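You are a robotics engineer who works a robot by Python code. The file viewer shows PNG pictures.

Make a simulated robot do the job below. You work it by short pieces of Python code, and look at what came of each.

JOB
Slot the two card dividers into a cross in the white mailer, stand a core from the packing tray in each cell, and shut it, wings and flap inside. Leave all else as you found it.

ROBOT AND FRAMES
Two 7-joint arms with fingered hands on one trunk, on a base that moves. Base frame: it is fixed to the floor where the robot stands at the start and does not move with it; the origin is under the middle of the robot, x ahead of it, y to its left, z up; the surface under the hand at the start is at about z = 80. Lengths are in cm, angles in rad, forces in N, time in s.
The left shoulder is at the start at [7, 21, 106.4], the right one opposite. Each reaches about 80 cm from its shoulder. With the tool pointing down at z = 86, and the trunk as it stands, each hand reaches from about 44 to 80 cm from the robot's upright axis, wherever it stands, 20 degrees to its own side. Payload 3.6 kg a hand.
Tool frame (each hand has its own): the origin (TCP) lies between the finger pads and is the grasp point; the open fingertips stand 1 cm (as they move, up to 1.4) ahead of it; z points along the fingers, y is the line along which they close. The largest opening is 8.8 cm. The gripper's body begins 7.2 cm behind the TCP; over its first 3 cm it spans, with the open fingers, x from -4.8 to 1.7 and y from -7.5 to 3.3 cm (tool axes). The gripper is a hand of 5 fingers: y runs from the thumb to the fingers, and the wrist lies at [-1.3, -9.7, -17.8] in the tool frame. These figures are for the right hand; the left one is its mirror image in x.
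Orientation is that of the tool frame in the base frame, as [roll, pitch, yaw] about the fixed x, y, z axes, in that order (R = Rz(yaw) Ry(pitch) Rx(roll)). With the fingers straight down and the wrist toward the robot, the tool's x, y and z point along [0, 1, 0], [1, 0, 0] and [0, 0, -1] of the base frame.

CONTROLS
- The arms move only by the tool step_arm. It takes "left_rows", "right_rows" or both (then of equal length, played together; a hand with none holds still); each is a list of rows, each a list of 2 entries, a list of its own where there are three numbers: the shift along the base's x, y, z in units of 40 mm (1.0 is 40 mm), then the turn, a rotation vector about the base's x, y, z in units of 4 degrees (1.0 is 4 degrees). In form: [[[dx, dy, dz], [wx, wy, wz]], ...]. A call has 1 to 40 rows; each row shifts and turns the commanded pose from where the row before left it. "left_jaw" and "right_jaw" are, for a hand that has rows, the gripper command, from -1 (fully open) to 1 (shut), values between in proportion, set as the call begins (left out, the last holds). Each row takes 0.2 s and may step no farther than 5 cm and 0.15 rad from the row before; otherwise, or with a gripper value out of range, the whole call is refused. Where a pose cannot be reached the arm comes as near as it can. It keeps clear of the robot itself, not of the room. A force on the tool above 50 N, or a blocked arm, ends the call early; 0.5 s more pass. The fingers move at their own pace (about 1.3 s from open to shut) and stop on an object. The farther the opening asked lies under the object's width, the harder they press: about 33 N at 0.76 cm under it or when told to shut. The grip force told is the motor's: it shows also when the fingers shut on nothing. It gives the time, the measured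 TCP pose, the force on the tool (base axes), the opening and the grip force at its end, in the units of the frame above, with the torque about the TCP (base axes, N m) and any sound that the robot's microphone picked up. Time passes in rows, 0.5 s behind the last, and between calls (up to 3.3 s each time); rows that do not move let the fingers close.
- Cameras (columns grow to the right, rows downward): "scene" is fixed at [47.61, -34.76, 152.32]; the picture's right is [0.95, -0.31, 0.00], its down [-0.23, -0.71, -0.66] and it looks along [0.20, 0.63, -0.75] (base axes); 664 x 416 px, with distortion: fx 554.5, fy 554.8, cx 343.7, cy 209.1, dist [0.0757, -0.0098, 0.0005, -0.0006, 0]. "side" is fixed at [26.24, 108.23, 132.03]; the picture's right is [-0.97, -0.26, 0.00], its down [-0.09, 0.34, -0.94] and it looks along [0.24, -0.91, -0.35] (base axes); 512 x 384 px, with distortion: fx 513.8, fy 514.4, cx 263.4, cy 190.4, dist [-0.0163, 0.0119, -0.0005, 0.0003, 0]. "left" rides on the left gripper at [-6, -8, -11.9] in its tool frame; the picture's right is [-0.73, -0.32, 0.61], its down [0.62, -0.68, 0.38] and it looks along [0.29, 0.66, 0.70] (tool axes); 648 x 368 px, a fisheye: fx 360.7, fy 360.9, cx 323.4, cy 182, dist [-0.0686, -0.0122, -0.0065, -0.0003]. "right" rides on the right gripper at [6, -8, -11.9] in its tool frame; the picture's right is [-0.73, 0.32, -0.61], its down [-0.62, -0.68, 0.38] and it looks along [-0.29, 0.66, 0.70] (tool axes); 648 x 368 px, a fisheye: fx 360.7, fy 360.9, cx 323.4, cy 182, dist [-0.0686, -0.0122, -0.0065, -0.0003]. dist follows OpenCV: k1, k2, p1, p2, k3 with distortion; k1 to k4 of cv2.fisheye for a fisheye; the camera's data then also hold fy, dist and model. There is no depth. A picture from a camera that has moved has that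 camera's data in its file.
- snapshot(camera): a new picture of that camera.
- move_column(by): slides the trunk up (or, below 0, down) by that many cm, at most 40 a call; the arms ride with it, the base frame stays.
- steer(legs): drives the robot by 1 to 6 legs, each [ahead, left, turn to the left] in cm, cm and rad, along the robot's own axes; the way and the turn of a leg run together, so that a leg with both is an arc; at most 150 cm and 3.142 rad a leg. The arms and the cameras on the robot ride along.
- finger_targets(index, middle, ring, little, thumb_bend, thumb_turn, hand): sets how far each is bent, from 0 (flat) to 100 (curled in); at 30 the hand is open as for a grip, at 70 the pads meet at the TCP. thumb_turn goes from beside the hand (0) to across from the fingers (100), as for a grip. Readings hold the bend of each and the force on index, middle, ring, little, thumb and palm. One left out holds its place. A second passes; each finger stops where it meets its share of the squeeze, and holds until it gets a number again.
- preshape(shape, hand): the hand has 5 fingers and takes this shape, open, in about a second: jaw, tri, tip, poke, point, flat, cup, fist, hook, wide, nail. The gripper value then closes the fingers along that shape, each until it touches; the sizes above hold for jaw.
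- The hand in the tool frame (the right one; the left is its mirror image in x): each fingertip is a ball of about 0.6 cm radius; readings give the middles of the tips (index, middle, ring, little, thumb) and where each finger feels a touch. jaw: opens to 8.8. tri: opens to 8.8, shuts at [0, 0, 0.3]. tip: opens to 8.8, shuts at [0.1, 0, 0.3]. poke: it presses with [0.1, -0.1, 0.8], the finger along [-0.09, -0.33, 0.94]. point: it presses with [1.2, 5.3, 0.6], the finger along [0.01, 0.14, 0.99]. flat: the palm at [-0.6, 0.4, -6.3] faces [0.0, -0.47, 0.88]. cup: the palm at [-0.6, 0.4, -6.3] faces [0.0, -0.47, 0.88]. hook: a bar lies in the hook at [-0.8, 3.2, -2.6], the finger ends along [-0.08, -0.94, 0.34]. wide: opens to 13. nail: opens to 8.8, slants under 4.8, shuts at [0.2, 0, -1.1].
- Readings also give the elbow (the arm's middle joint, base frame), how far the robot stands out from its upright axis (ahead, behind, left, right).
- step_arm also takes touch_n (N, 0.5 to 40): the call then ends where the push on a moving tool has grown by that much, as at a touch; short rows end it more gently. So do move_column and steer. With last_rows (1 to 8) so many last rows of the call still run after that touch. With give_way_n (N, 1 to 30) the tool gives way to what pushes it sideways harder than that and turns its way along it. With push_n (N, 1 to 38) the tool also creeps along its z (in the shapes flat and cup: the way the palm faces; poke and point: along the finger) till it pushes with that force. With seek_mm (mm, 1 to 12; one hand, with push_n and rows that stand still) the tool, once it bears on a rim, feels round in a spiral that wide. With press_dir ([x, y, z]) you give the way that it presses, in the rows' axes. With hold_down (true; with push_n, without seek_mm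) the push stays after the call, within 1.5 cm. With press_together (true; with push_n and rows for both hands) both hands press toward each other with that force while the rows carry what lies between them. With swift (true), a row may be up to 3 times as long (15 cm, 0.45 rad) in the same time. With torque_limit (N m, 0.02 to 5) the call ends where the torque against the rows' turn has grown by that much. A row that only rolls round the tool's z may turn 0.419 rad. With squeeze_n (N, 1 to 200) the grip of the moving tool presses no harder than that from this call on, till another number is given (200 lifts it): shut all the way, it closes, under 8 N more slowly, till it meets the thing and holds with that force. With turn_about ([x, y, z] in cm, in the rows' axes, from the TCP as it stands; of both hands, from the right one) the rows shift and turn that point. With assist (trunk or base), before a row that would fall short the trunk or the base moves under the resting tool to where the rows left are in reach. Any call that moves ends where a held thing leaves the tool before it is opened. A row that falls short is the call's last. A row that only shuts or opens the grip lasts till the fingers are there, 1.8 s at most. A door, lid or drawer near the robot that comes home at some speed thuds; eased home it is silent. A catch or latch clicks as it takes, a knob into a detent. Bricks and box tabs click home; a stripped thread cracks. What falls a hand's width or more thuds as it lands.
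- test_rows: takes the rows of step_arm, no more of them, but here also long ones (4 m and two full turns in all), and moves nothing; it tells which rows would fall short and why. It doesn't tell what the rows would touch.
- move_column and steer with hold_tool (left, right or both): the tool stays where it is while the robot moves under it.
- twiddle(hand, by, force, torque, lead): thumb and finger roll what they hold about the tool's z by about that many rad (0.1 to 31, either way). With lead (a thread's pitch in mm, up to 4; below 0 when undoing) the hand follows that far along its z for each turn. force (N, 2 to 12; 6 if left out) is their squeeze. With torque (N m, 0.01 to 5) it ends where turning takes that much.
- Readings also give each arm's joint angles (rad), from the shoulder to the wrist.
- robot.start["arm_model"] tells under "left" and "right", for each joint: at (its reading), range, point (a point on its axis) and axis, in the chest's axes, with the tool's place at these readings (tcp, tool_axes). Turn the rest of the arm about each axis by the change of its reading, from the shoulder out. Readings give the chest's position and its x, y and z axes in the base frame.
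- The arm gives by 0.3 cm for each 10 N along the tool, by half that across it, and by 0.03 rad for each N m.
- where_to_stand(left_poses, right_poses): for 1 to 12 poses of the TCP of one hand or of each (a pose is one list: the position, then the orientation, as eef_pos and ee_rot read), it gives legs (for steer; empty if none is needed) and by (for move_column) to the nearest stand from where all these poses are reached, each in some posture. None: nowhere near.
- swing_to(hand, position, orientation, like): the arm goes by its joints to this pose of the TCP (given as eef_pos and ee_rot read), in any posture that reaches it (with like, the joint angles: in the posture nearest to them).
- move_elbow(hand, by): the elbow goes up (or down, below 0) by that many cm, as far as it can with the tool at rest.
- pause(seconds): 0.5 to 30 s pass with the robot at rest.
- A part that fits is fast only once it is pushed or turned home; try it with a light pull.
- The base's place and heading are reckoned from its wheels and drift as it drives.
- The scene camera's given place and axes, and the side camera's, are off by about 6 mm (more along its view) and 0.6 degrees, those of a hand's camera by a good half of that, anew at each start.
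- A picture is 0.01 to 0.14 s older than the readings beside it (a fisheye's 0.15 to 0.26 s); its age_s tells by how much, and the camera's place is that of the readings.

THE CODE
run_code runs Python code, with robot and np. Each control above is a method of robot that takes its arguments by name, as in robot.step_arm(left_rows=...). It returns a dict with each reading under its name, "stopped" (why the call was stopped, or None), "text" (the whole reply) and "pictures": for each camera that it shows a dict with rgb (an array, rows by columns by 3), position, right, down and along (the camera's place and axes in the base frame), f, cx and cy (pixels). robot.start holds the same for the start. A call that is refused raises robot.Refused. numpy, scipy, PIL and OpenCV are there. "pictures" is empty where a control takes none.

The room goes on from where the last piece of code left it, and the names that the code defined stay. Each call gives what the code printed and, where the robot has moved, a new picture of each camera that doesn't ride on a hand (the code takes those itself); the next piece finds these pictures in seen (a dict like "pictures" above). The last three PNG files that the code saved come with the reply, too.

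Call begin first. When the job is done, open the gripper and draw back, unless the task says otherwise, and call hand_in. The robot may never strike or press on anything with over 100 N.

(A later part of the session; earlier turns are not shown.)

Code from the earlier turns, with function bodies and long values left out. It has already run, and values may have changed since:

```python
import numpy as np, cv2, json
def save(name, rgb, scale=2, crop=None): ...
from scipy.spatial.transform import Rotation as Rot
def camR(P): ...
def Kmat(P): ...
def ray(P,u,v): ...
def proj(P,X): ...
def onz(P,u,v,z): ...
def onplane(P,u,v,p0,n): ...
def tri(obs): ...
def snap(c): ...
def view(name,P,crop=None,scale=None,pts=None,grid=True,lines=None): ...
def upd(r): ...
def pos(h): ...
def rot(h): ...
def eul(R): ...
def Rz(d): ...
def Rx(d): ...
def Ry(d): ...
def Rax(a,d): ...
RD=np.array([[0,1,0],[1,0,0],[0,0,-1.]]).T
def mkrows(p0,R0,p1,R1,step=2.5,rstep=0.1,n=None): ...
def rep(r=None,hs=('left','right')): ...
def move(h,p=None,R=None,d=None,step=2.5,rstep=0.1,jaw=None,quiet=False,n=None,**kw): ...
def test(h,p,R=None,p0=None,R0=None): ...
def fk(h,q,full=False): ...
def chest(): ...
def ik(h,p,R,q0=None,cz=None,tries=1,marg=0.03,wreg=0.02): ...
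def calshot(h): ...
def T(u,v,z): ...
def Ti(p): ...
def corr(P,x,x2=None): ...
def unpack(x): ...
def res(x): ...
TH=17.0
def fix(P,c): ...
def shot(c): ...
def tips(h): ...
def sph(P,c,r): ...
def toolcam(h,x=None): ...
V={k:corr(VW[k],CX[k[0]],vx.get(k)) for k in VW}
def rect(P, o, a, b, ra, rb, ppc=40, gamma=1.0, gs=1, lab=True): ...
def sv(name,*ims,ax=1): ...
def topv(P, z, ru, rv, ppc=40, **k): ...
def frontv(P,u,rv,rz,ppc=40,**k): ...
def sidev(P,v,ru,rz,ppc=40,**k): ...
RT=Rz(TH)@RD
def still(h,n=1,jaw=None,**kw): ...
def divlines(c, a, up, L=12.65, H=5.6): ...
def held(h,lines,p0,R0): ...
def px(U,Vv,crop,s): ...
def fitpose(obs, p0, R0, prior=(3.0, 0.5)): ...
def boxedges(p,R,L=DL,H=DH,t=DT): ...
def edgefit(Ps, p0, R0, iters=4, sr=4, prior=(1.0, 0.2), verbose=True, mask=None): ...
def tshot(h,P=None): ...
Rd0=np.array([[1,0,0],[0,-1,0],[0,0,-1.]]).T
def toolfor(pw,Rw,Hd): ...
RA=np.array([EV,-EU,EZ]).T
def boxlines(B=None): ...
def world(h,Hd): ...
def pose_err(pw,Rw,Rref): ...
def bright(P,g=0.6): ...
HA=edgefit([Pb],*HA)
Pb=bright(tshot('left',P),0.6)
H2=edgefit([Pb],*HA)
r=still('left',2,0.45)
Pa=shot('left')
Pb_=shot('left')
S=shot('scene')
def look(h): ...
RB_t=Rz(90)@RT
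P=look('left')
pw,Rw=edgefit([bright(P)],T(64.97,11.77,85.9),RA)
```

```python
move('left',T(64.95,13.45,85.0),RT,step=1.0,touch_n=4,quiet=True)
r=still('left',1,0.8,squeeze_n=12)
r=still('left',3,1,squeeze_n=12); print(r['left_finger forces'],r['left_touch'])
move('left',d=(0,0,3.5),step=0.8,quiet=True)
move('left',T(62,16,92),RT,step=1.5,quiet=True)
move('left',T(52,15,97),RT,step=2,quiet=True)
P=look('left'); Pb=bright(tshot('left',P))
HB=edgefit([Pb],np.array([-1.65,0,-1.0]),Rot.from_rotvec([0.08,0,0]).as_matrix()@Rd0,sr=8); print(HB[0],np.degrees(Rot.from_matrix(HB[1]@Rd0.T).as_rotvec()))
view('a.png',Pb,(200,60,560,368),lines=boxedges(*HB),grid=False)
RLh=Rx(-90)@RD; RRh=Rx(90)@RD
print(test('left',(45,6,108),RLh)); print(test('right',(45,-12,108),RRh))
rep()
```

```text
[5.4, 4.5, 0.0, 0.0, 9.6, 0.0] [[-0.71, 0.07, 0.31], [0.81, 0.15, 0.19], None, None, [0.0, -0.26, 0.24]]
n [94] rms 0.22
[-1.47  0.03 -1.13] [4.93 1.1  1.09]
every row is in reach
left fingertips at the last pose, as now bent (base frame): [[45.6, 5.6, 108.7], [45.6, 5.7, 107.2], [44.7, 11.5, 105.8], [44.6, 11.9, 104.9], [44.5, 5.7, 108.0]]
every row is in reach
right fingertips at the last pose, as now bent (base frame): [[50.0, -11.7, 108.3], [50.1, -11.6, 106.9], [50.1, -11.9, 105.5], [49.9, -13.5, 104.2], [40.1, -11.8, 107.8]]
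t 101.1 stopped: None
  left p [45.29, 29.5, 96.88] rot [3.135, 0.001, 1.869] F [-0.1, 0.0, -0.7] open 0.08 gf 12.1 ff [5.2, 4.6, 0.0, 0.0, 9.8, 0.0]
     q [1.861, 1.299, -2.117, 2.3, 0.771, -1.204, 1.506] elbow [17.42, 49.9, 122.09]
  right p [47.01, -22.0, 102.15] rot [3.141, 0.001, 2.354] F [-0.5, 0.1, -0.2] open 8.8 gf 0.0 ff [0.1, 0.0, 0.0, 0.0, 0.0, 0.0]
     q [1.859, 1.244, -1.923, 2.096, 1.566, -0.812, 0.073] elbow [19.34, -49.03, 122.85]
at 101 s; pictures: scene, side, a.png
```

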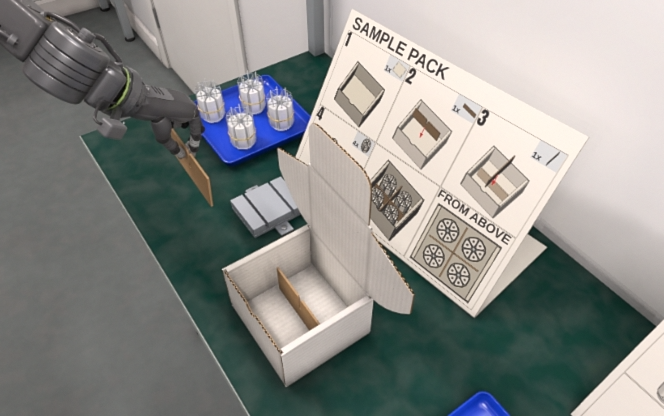

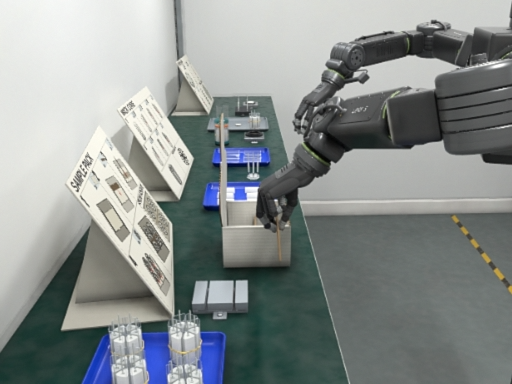

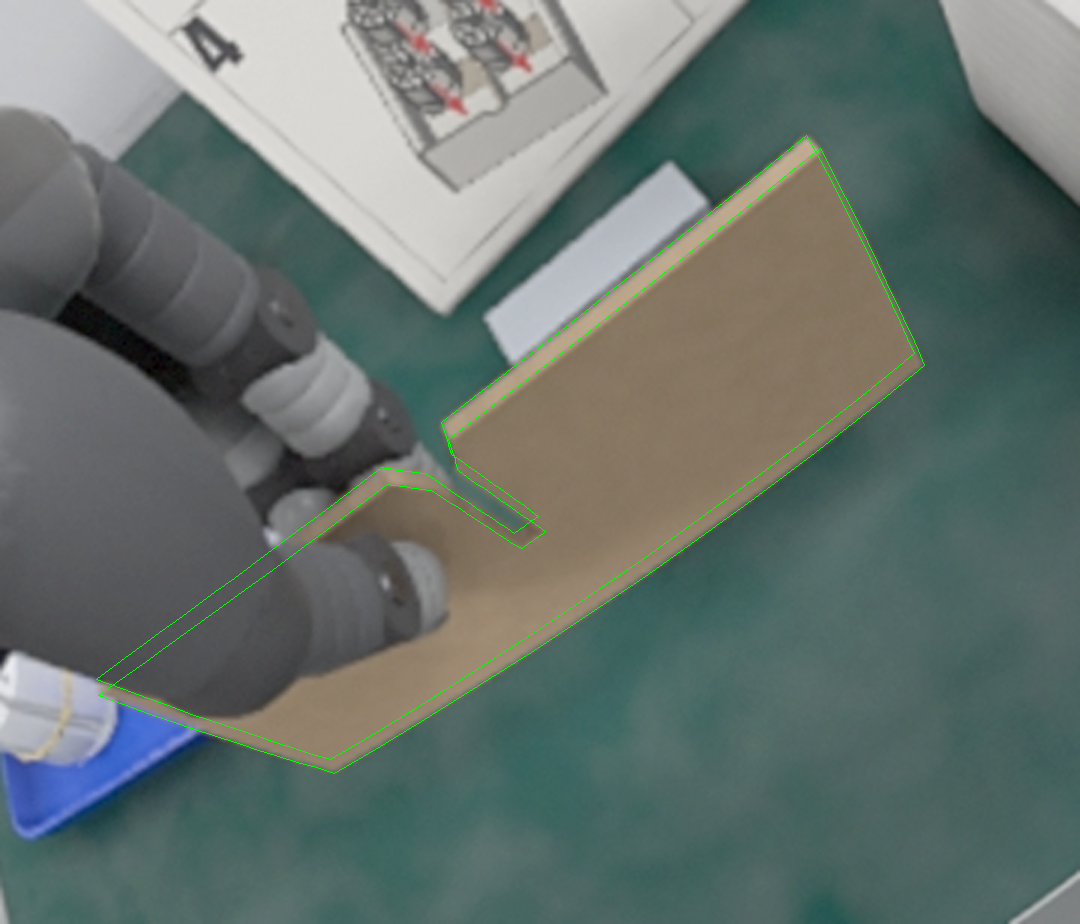

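```python
print('table edge',Ti(onz(V['S1'],81,136,80)),Ti(onz(V['S1'],248,415,80)),'tray corner',Ti(onz(V['S1'],484,392,81.5)))
move('right',(50,-28,106),Rx(45)@Rz(20)@RD,quiet=True)
upd(robot.preshape(shape='tri',hand='right')); still('right',1,0.3)
move('right',(52,-24,106),RRh,quiet=True)
RBh=RLh@Rd0
pt,Rt=toolfor(np.array([52.,-6,104]),RBh,HB)
move('left',(45,22,106),Rx(-45)@RD,quiet=True)
move('left',(47,5,104),Rt,quiet=True)
move('left',pt,Rt)
P=look('left'); Pb=bright(tshot('left',P))
HB=edgefit([Pb],*HB); print(HB[0],np.degrees(Rot.from_matrix(HB[1]@Rd0.T).as_rotvec()))
pw,Rw=world('left',HB); print(pw,np.degrees(Rot.from_matrix(Rw@RBh.T).as_rotvec()))
Pr=shot('right')
view('a.png',Pb,(200,60,560,368),lines=boxedges(*HB),grid=False)
view('b.png',Pr,lines=boxedges(pw,Rw),grid=False)
rep()
```

```text
table edge [42.89 48.51 80.  ] [ 42.23 -17.39  80.  ] tray corner [ 68.76 -33.31  81.5 ]
move left: err 0.48 cm 0.4 deg
t 115.8 stopped: None
  left p [52.39, -7.47, 102.44] rot [-1.062, 1.546, -2.547] F [0.1, 0.3, -0.1] open 0.12 gf 11.8 ff [4.8, 4.3, 0.1, 0.0, 9.1, 0.0]
     q [0.565, 0.473, -0.951, 1.854, 0.073, -0.264, 2.243] elbow [23.45, 32.72, 97.25]
n [83] rms 0.31
[-1.45  0.08 -0.96] [6.32 1.2  2.71]
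[ 52.42  -6.46 103.88] [ 0.63 -1.62 -1.35]
t 116.4 stopped: None
  left p [52.39, -7.44, 102.45] rot [-1.082, 1.549, -2.566] F [0.4, 0.0, -0.4] open 0.12 gf 11.9 ff [4.8, 4.3, 0.0, 0.1, 9.1, 0.0]
     q [0.567, 0.475, -0.953, 1.855, 0.075, -0.265, 2.243] elbow [23.71, 32.74, 97.07]
  right p [51.86, -24.22, 105.85] rot [-0.767, -1.567, -0.801] F [-0.3, 0.0, -0.9] open 3.0 gf 0.0 ff [0.1, 0.1, 0.0, 0.1, 0.0, 0.0]
     q [0.34, 1.168, -0.527, 1.709, 2.883, -0.606, -0.169] elbow [13.95, -48.89, 108.87]
at 116 s; pictures: scene, side, a.png, b.png
```

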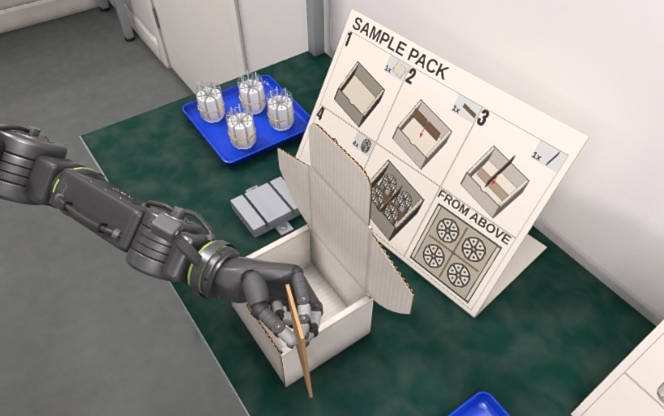

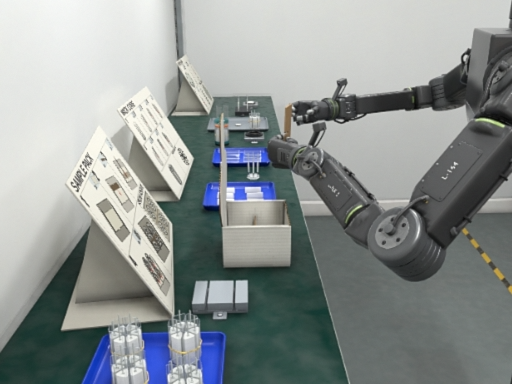

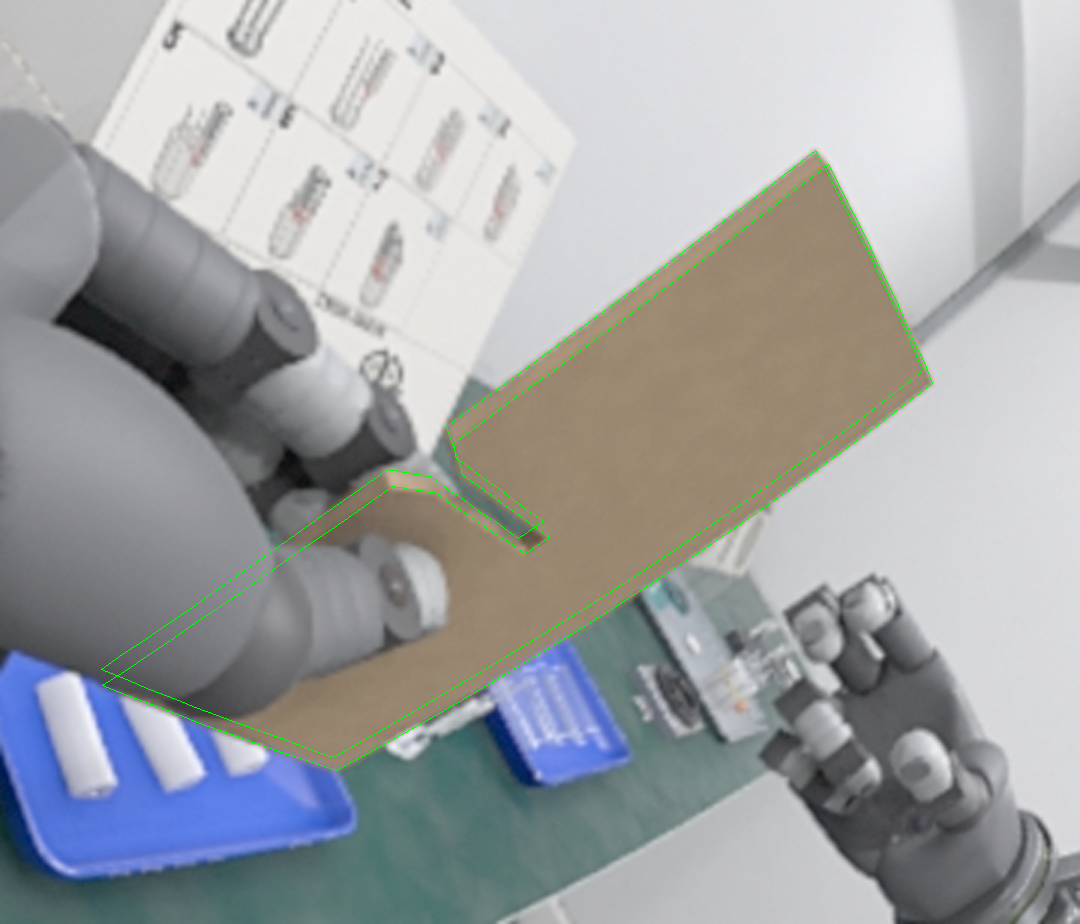

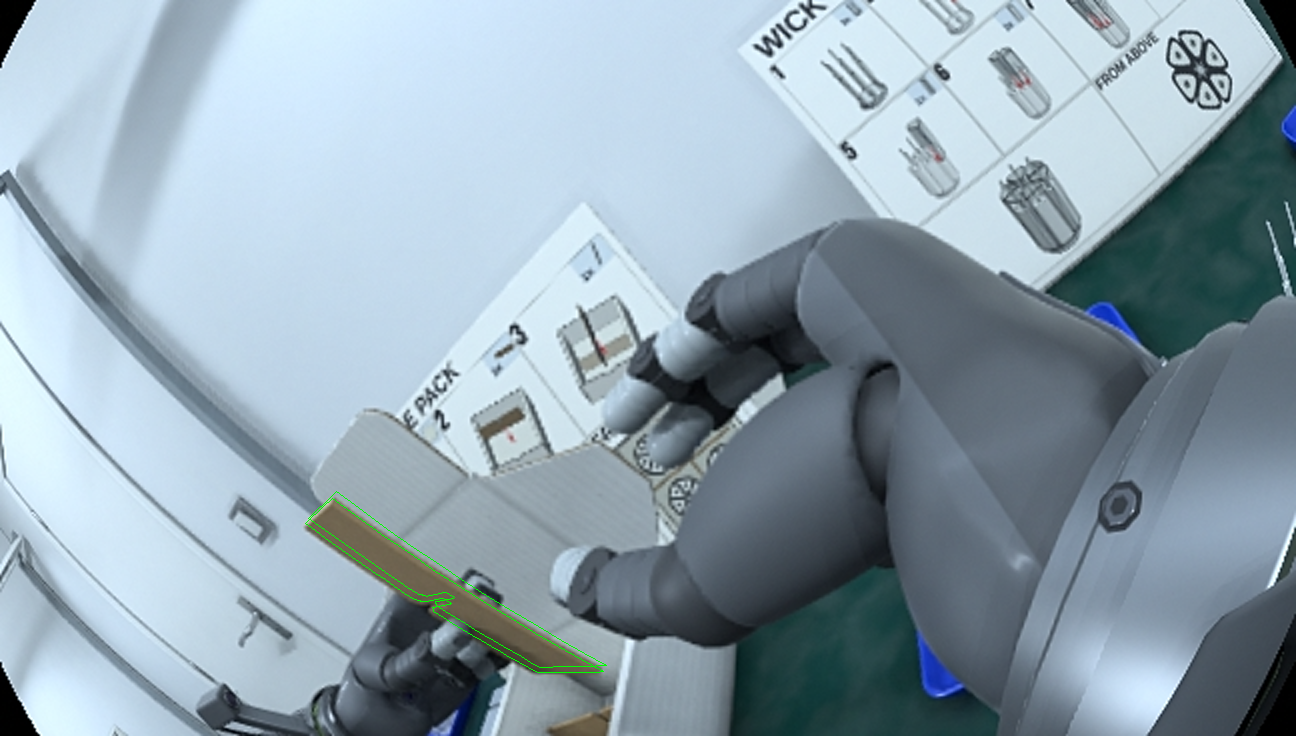

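```python
# divider frame in the right tool frame
Rd1=np.array([[-1,0,0],[0,-1,0],[0,0,1.]]).T
HBr=(np.array([-2.2,-0.3,4.55]),Rot.from_rotvec(np.radians([3,0,0])).as_matrix()@Rd1)
pt,Rt=toolfor(pw,Rw,HBr); print(pt,np.degrees(Rot.from_matrix(Rt@RRh.T).as_rotvec()))
move('right',pt-3.5*Rt[:,2],Rt,step=2)
Pr=look('right'); Pl=shot('left')
Qr=bright(tshot('right',Pr),0.8)
pw,Rw=world('left',edgefit([bright(tshot('left',Pl))],*HB))
Hn=edgefit([Qr],rot('right').T@(pw-pos('right')),rot('right').T@Rw,sr=6); print(Hn[0],np.degrees(Rot.from_matrix(Hn[1]@Rd1.T).as_rotvec()), 'pred',rot('right').T@(pw-pos('right')))
view('a.png',Qr,(100,100,450,368),lines=boxedges(*Hn),grid=False)
view('b.png',bright(Pl),(200,60,560,368),pts=tips('right'),grid=False)
```

```text
[ 52.31 -11.05 106.03] [ 0.67 -1.6  -4.35]
move right: err 0.24 cm 0.3 deg
t 118.0 stopped: None
  right p [52.12, -14.38, 106.16] rot [1.25, -1.536, -2.898] F [0.5, -0.5, 0.4] open 3.0 gf 0.0 ff [0.0, 0.0, 0.0, 0.0, 0.1, 0.1]
     q [0.332, 0.976, -0.532, 1.93, 2.388, -0.258, 0.178] elbow [15.05, -45.59, 104.06]
n [82] rms 0.41
n [66] rms 0.13
[-2.25 -0.35  8.4 ] [ 3.41 -0.18  0.05] pred [-2.27 -0.37  8.  ]
at 119 s; pictures: scene, side, a.png, b.png
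```

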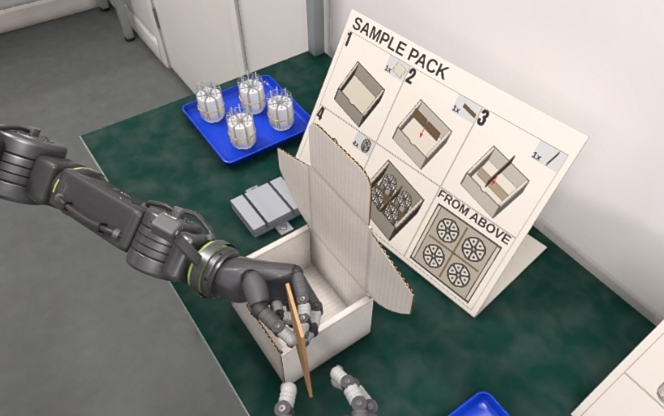

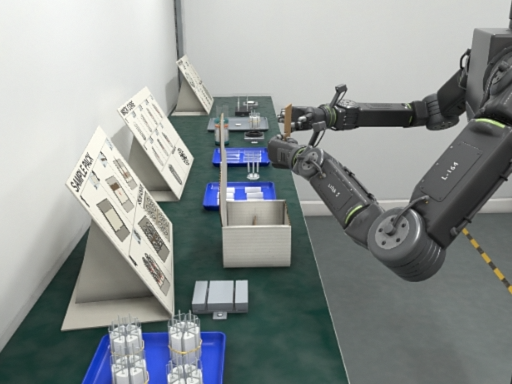

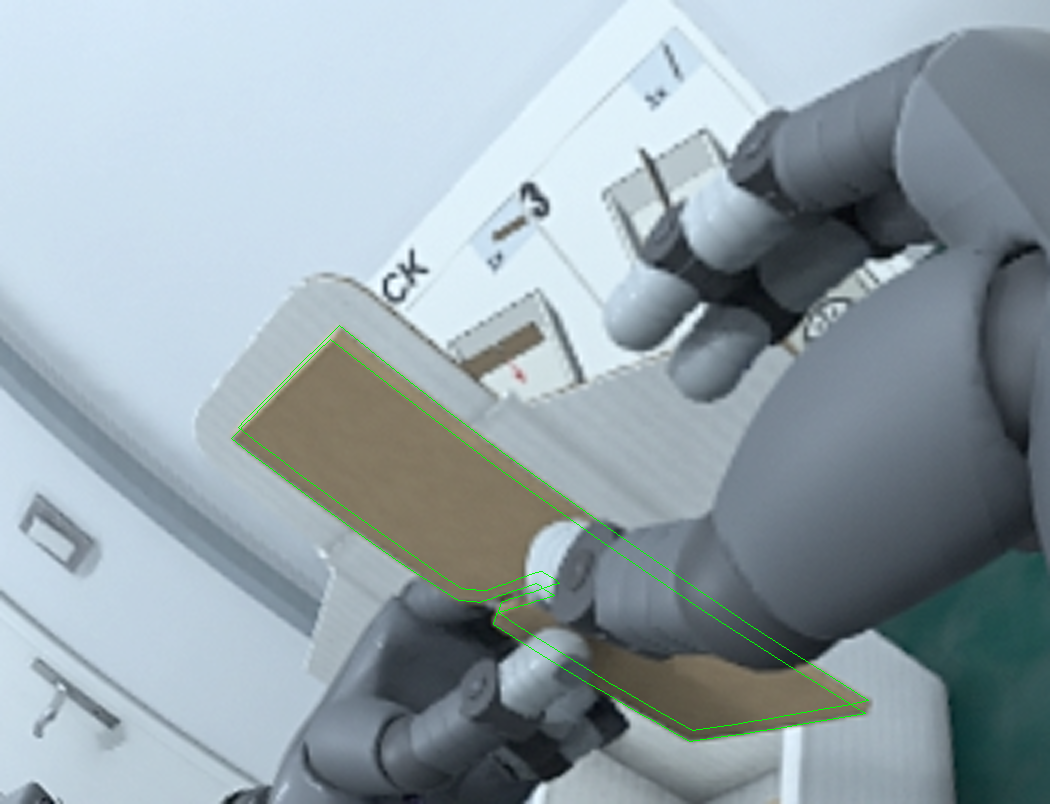

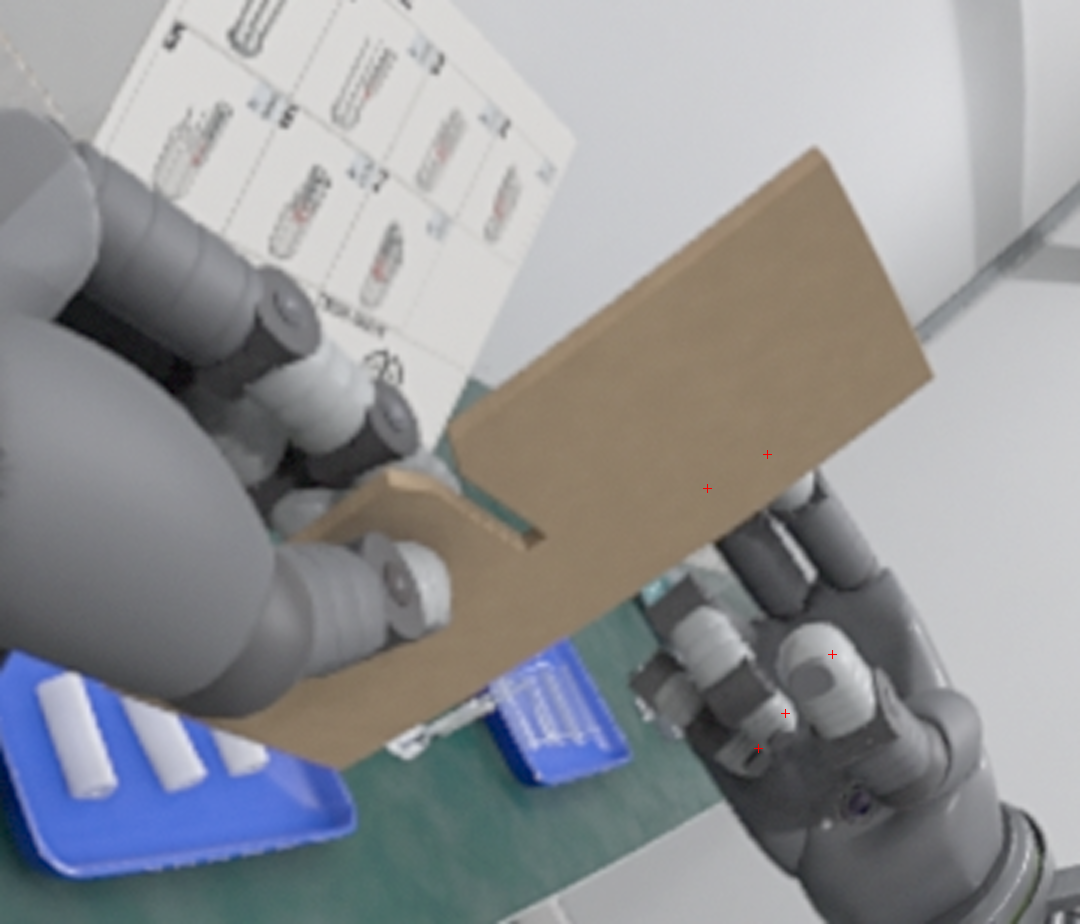

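```python
move('right',d=3.75*rot('right')[:,2],step=1.0,touch_n=4,quiet=True)
r=still('right',1,0.78,squeeze_n=14)
r=still('right',3,1,squeeze_n=14); print(r['right_finger forces'],r['right_touch'],r['left_finger forces'],r['right_mean force'],r['left_mean force'])
Pr=shot('right'); Qr=bright(tshot('right',Pr),0.8)
Hn=edgefit([Qr],*HBr,sr=6); print(Hn[0],np.degrees(Rot.from_matrix(Hn[1]@Rd1.T).as_rotvec()))
view('a.png',Qr,(100,100,480,368),lines=boxedges(*Hn),grid=False)
```

```text
[8.7, 4.5, 0.1, 0.0, 13.8, 0.0] [[0.93, 0.11, 0.37], [-0.81, 0.08, 0.24], None, None, [0.0, -0.29, 0.3]] [4.4, 4.8, 0.0, 0.1, 8.8, 0.1] [-0.45, -0.04, 0.0] [0.45, -0.12, -0.07]
n [54] rms 0.34
[-2.16 -0.3   4.53] [ 5.85 -0.29 -0.51]
at 123 s; pictures: scene, side, a.png
```

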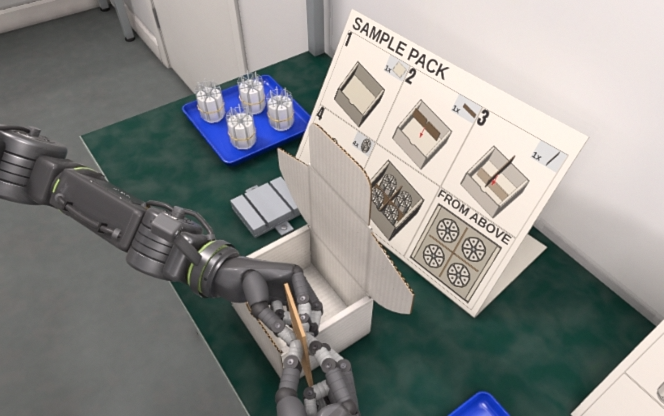

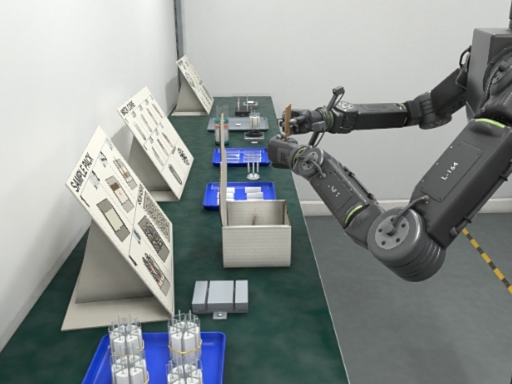

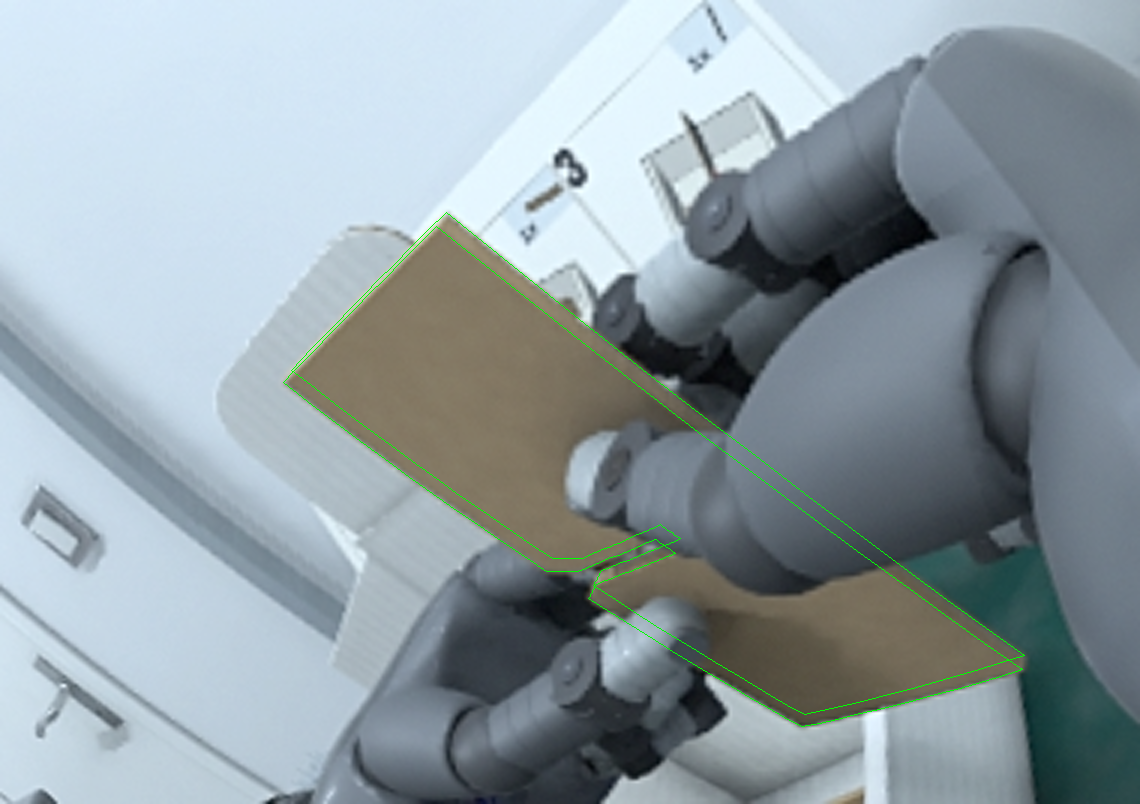

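```python
r=still('left',2,0.3); print(r['right_finger forces'],r['right_touch'])
move('left',d=-6*rot('left')[:,2],step=1.5,quiet=True)
move('left',(46,20,106),Rx(-50)@RD,quiet=True)
move('left',T(50,18,102),Rz(-50)@RT,quiet=True)
Pr=look('right'); Qr=bright(tshot('right',Pr),0.8)
Hn=edgefit([Qr],*Hn,sr=6); print(Hn[0],np.degrees(Rot.from_matrix(Hn[1]@Rd1.T).as_rotvec()))
view('a.png',Qr,(100,100,480,368),lines=boxedges(*Hn),grid=False)
RBf=RB_t@Rd1; print(Rz(-TH)@RBf)
pt,Rt=toolfor(T(55.5,-9.25,92),RBf,Hn); print(Ti(pt))
print(test('right',T(50,-24,103),Rz(45)@RT))
rep()
```

```text
[7.0, 5.4, 0.0, 0.1, 12.5, 0.1] [[0.56, 0.12, 0.38], [-0.61, 0.16, 0.22], None, None, [-0.05, -0.2, 0.22]]
n [67] rms 0.31
[-2.25 -0.18  4.53] [ 5.76 -0.29 -2.41]
[[ 1. -0.  0.]
 [-0. -1.  0.]
 [ 0.  0. -1.]]
[53.27 -9.43 96.54]
every row is in reach
right fingertips at the last pose, as now bent (base frame): [[54.4, -7.9, 102.7], [55.8, -8.5, 102.7], [56.5, -9.8, 108.5], [57.3, -10.4, 109.0], [54.5, -9.0, 102.8]]
t 134.0 stopped: None
  left p [42.29, 31.78, 102.06] rot [3.137, 0.003, 0.996] F [0.0, -0.1, 0.4] open 3.18 gf 0.0 ff [0.1, 0.0, 0.0, 0.0, 0.1, 0.0]
     q [2.328, 1.627, -2.335, 2.197, 1.527, -0.935, 0.016] elbow [8.63, 51.61, 119.48]
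  right p [52.39, -10.47, 106.12] rot [1.281, -1.54, -2.928] F [-0.2, 0.2, 1.3] open 0.01 gf 14.0 ff [7.0, 4.9, 0.1, 0.0, 11.9, 0.1]
     q [0.456, 0.946, -0.71, 1.95, 2.306, -0.138, 0.248] elbow [17.53, -44.68, 104.14]
at 134 s; pictures: scene, side, a.png
```

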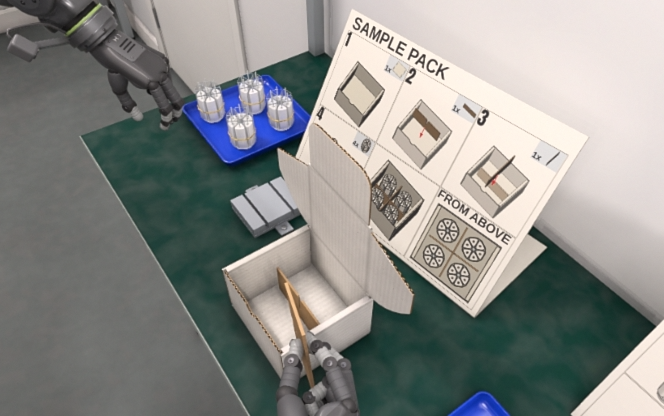

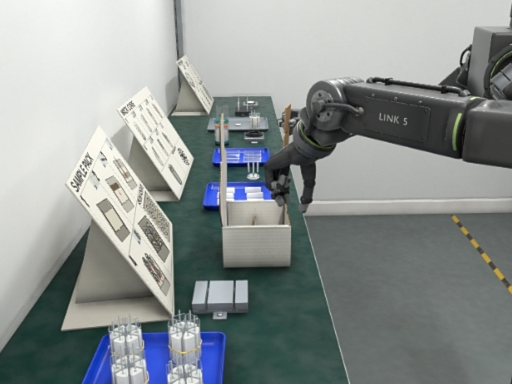

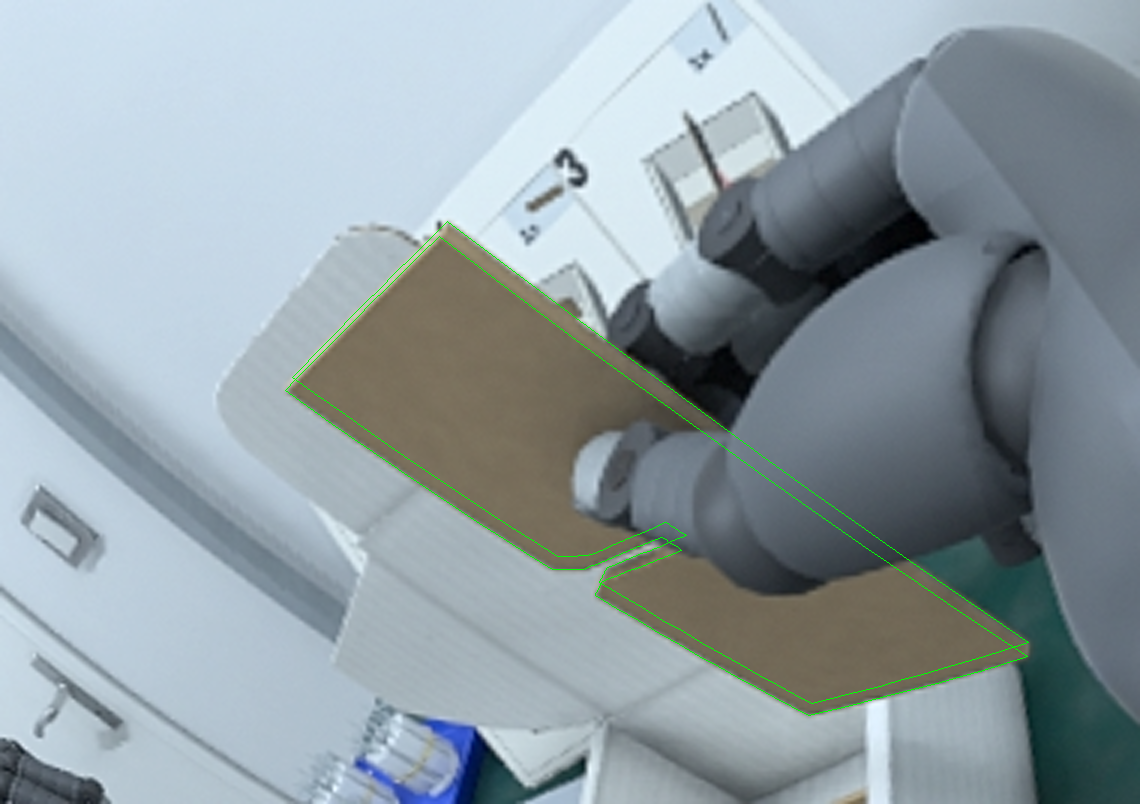

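```python
HBr=Hn
move('right',T(47,-25,104),Rz(45)@RT,quiet=True)
pt,Rt=toolfor(T(52,-20,94),RBf,HBr); move('right',pt,Rt)
pt,Rt=toolfor(T(54.3,-9.25,91.5),RBf,HBr); print(test('right',pt,Rt)); move('right',pt,Rt,step=1.5)
Pr=look('right'); Qr=bright(tshot('right',Pr),0.8)
HBr=edgefit([Qr],*HBr,sr=5); print(HBr[0],np.degrees(Rot.from_matrix(HBr[1]@Rd1.T).as_rotvec()))
pw,Rw=world('right',HBr); print(pose_err(pw,Rw,RBf))
DA=(T(55.5,-9.25,85.85),RA)
view('a.png',Pr,(60,60,480,368),lines=boxedges(pw,Rw)+boxedges(*DA)+boxlines(),grid=False)
S=shot('scene'); view('b.png',S,(210,180,410,400),lines=boxedges(pw,Rw)+boxedges(*DA),grid=False)
```

```text
move right: err 0.07 cm 0.2 deg
t 141.2 stopped: None
  right p [53.54, -4.81, 98.54] rot [3.042, -0.009, -2.889] F [-0.1, 0.8, -0.3] open 0.01 gf 14.1 ff [6.7, 5.5, 0.1, 0.0, 12.1, 0.1]
     q [1.332, 0.517, -1.347, 1.307, 2.014, -1.271, -1.148] elbow [34.33, -33.44, 114.66]
every row is in reach
right fingertips at the last pose, as now bent (base frame): [[51.8, 6.4, 95.7], [53.1, 6.8, 95.8], [54.9, 5.8, 101.4], [55.9, 5.9, 101.9], [52.7, 5.6, 95.7]]
move right: err 0.14 cm 0.3 deg
t 143.3 stopped: None
  right p [52.63, 6.15, 95.94] rot [3.041, -0.009, -2.892] F [0.1, -0.2, 0.1] open 0.01 gf 14.0 ff [6.6, 5.1, 0.1, 0.0, 11.8, 0.0]
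     q [1.309, 0.255, -1.395, 1.19, 1.927, -1.148, -1.045] elbow [36.45, -25.98, 113.62]
n [60] rms 0.31
[-2.18  0.04  4.53] [ 2.82 -0.26 -4.  ]
(array([54.29, -9.09, 91.43]), array([ 2.96, -0.02,  1.27]))
at 144 s; pictures: scene, side, a.png, b.png
```

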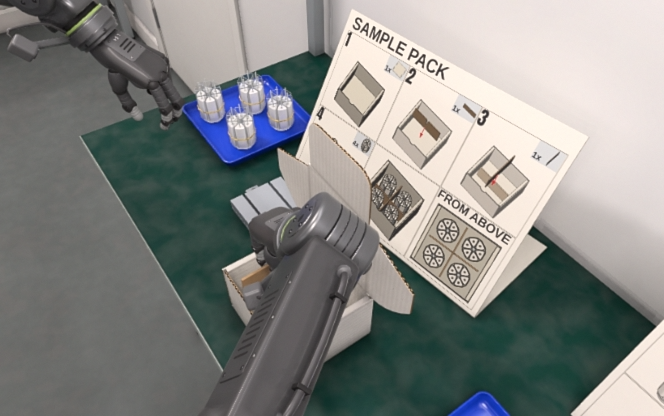

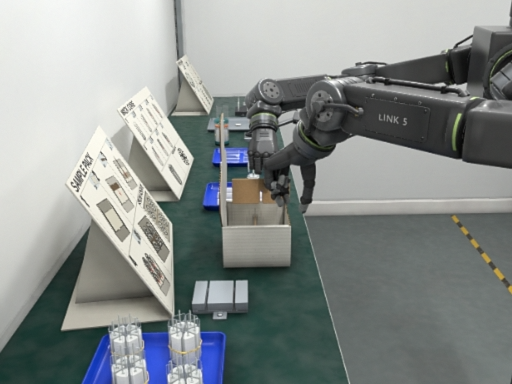

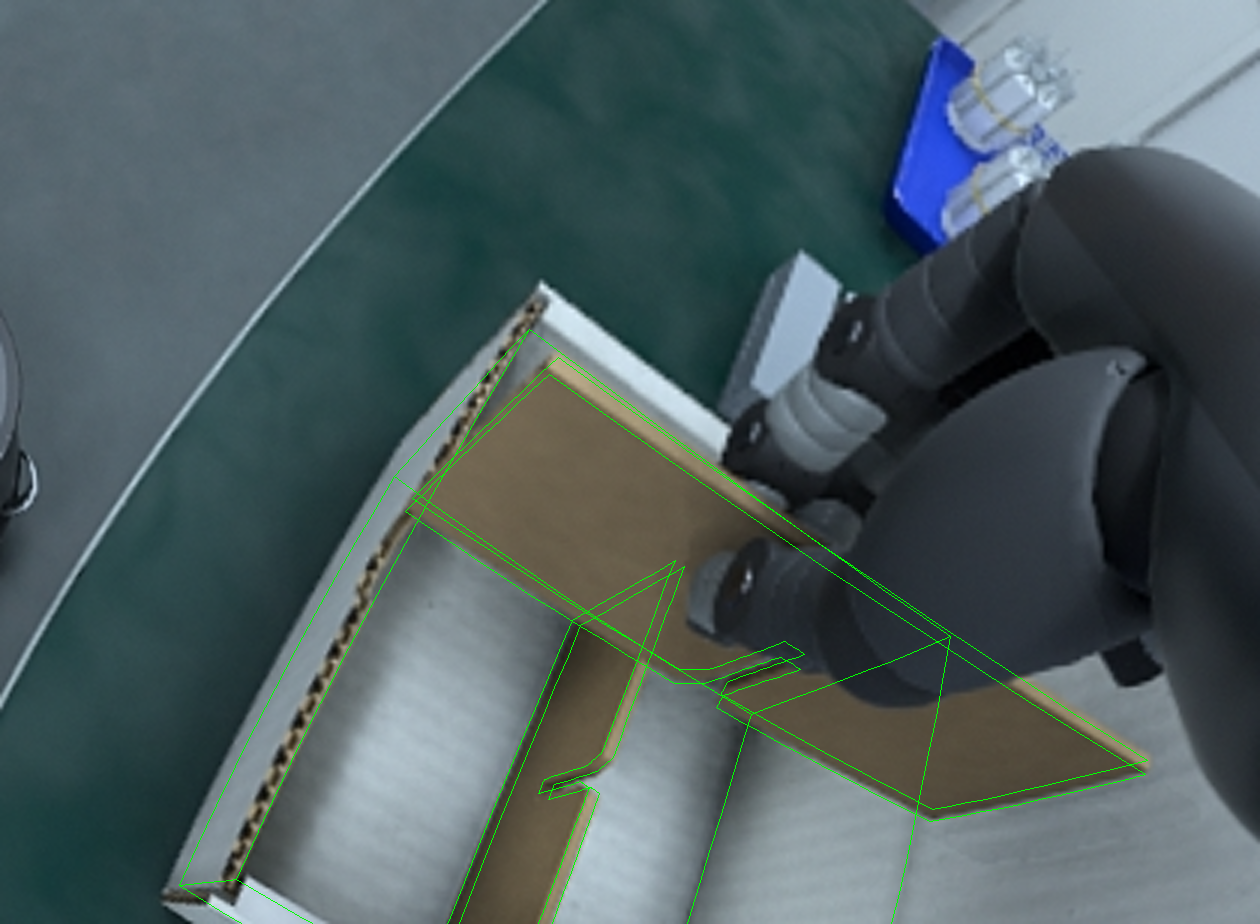

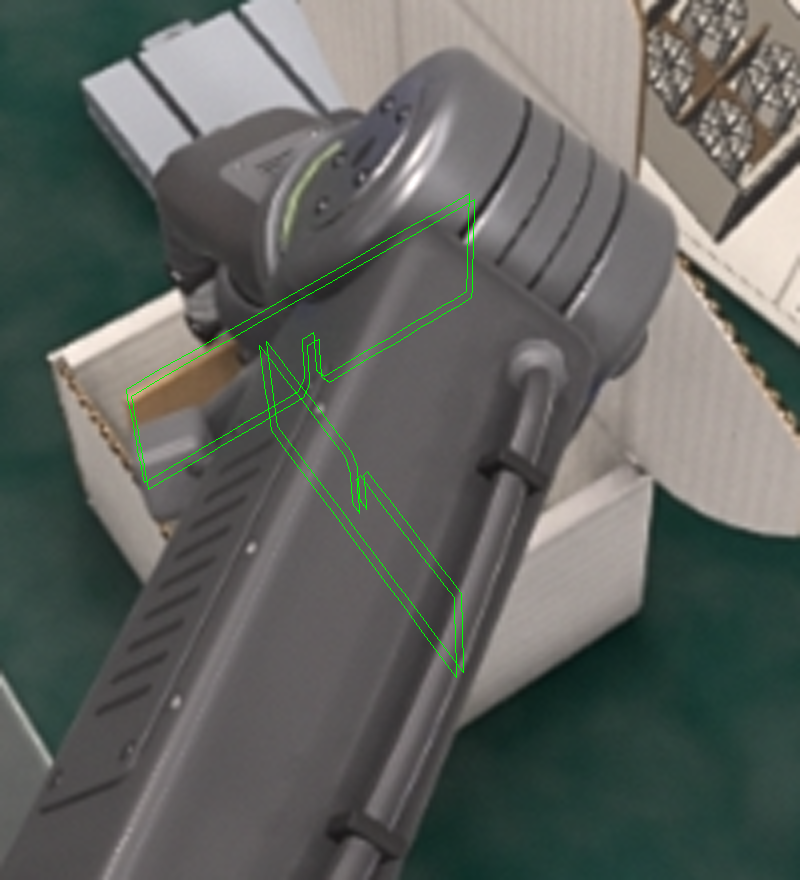

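```python
move('left',T(50,5,99),Rz(-50)@RT,quiet=True)
def tocam_tool(h,P):  # express a world camera in the tool frame of hand h
    Q=dict(P); Rr=rot(h); Q['position']=Rr.T@(P['position']-pos(h))
    for k in('right','down','along'): Q[k]=Rr.T@P[k]
    return Q
HBr=(HBr[0]+np.array([0,-.08,0]),Rot.from_rotvec(np.radians([4,-.3,-3.3])).as_matrix()@Rd1)
pt,Rt=toolfor(T(55.4,-9.25,90.5),RBf,HBr); move('right',pt,Rt,step=0.6,touch_n=3,quiet=True)
pt,Rt=toolfor(T(55.45,-9.25,87.0),RBf,HBr); move('right',pt,Rt,step=0.6,touch_n=2.5)
Pr=look('right'); Pl=shot('left'); Qr=bright(tshot('right',Pr),0.8)
HBr=edgefit([Qr],*HBr,sr=4); print(HBr[0],np.degrees(Rot.from_matrix(HBr[1]@Rd1.T).as_rotvec()))
pw,Rw=world('right',HBr); print(pose_err(pw,Rw,RBf))
view('a.png',bright(Pr,.8),(150,140,470,368),lines=boxedges(pw,Rw)+boxedges(*DA),grid=False)
u,v=proj(Pl,T(55.5,-9.25,87))[0]
view('b.png',bright(Pl,.8),(u-110,v-100,u+110,v+100),lines=boxedges(pw,Rw)+boxedges(*DA),grid=False)
```

```text
move right: err 0.43 cm 0.4 deg
t 149.2 stopped: None
  right p [54.04, 6.53, 91.8] rot [3.074, -0.001, -2.899] F [0.1, 0.2, -0.2] open 0.01 gf 14.2 ff [6.8, 5.2, 0.0, 0.1, 12.0, 0.0]
     q [1.269, 0.188, -1.426, 1.052, 1.906, -1.124, -1.133] elbow [36.42, -24.0, 112.12]
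n [68] rms 0.19
[-2.21  0.01  4.48] [ 2.99 -1.08 -3.82]
(array([55.8 , -9.36, 87.31]), array([ 0.85, -1.18,  0.68]))
at 150 s; pictures: scene, side, a.png, b.png
```

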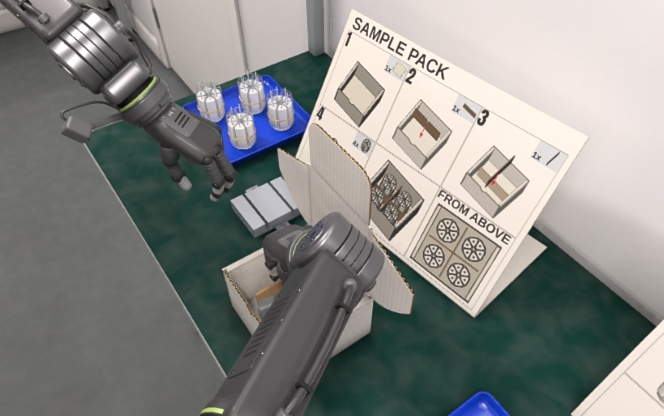

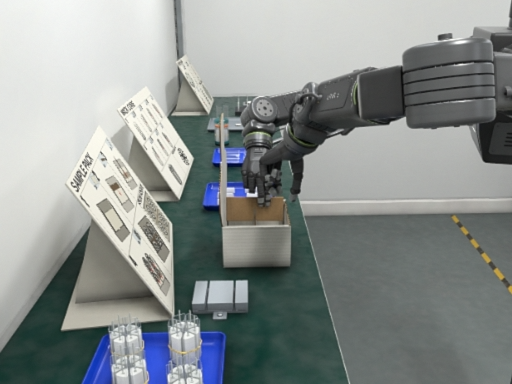

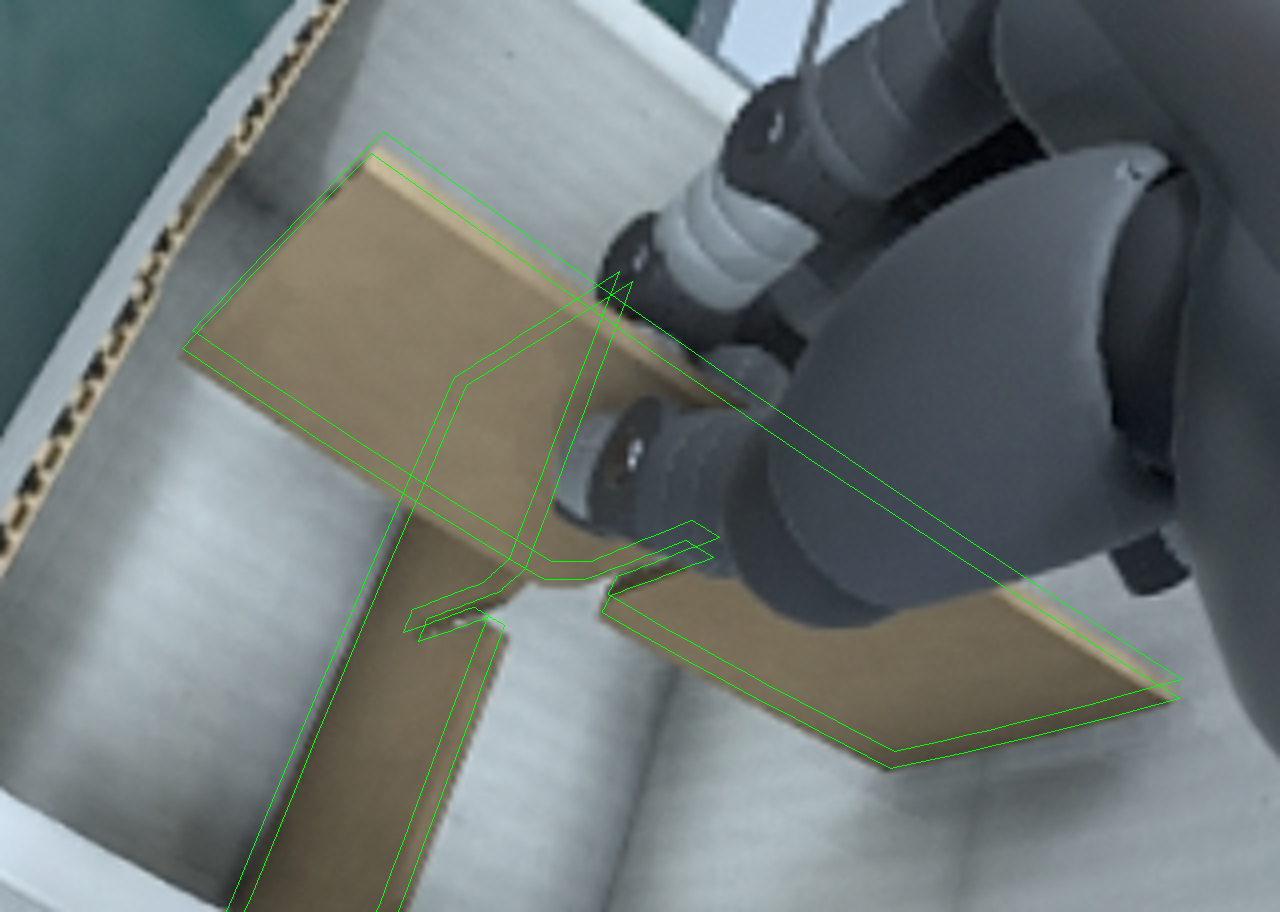

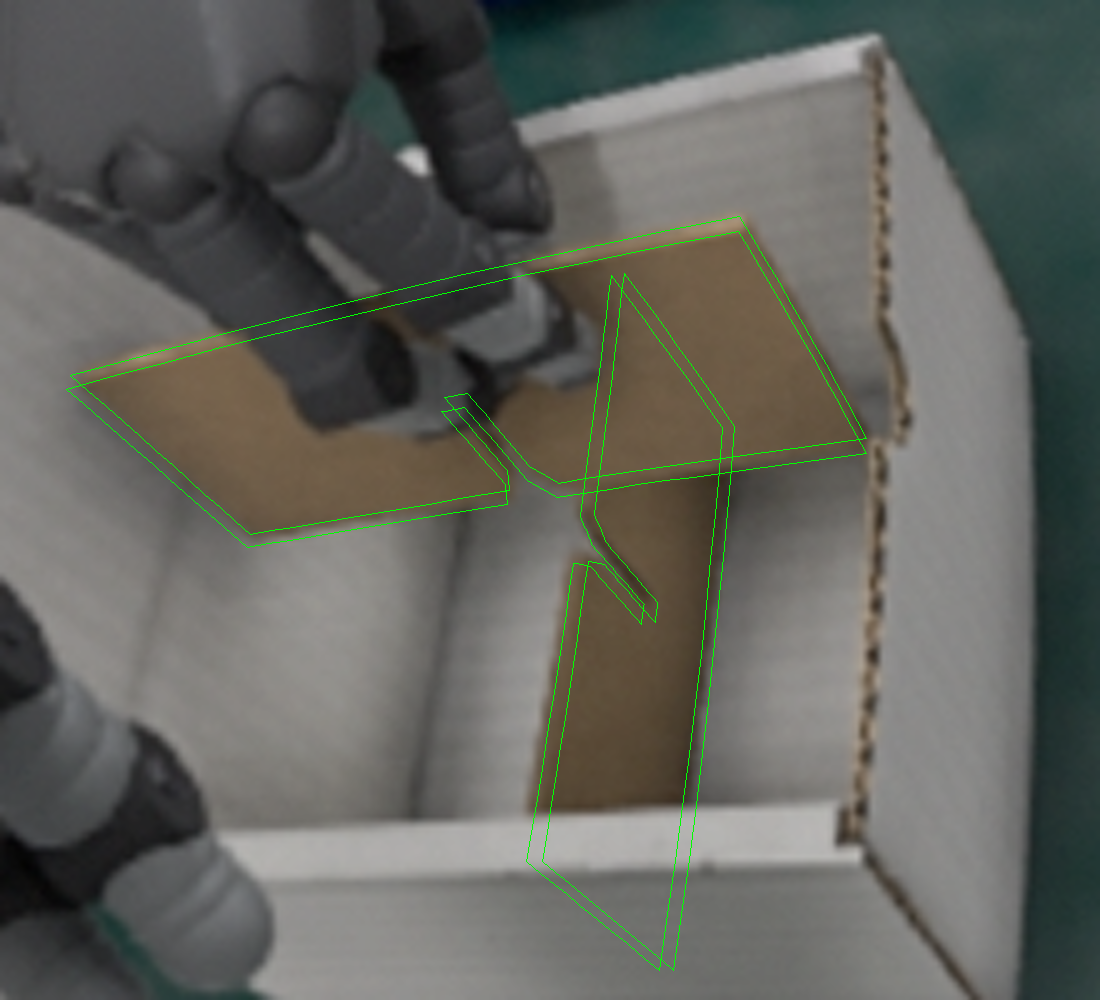

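```python
def rel_fit(P,pA,pB,RAw,RBw,show=None):
    Pb=bright(P,.8)
    a=edgefit([Pb],pA,RAw,sr=5,prior=(0.3,0.01)); b=edgefit([Pb],pB,RBw,sr=5,prior=(0.3,0.03))
    print('A',pose_err(*a,RA),'B',pose_err(*b,RBf)); return a,b
a,b=rel_fit(Pr,DA[0],pw,RA,Rw)
view('a.png',bright(Pr,.7),(235,255,335,325),lines=boxedges(*a)+boxedges(*b),grid=False)
view('b.png',bright(Pr,.7),(235,255,335,325),grid=True)
a2,b2=rel_fit(Pl,DA[0],pw,RA,Rw)
u,v=proj(Pl,T(55.5,-9.25,86.3))[0]
view('c.png',bright(Pl,.7),(u-40,v-35,u+40,v+35),lines=boxedges(*a2)+boxedges(*b2),grid=False)
```

```text
n [22] rms 1.02
n [69] rms 0.18
A (array([55.61, -9.25, 85.8 ]), array([-0.35, -0.97,  0.46])) B (array([55.82, -9.46, 87.25]), array([ 0.97, -1.23,  0.82]))
n [39] rms 0.26
n [84] rms 0.25
A (array([55.64, -9.26, 85.81]), array([ 0.18, -0.54, -0.45])) B (array([55.8 , -9.57, 87.17]), array([ 0.99, -1.05,  0.13]))
at 150 s; pictures: a.png, b.png, c.png
```

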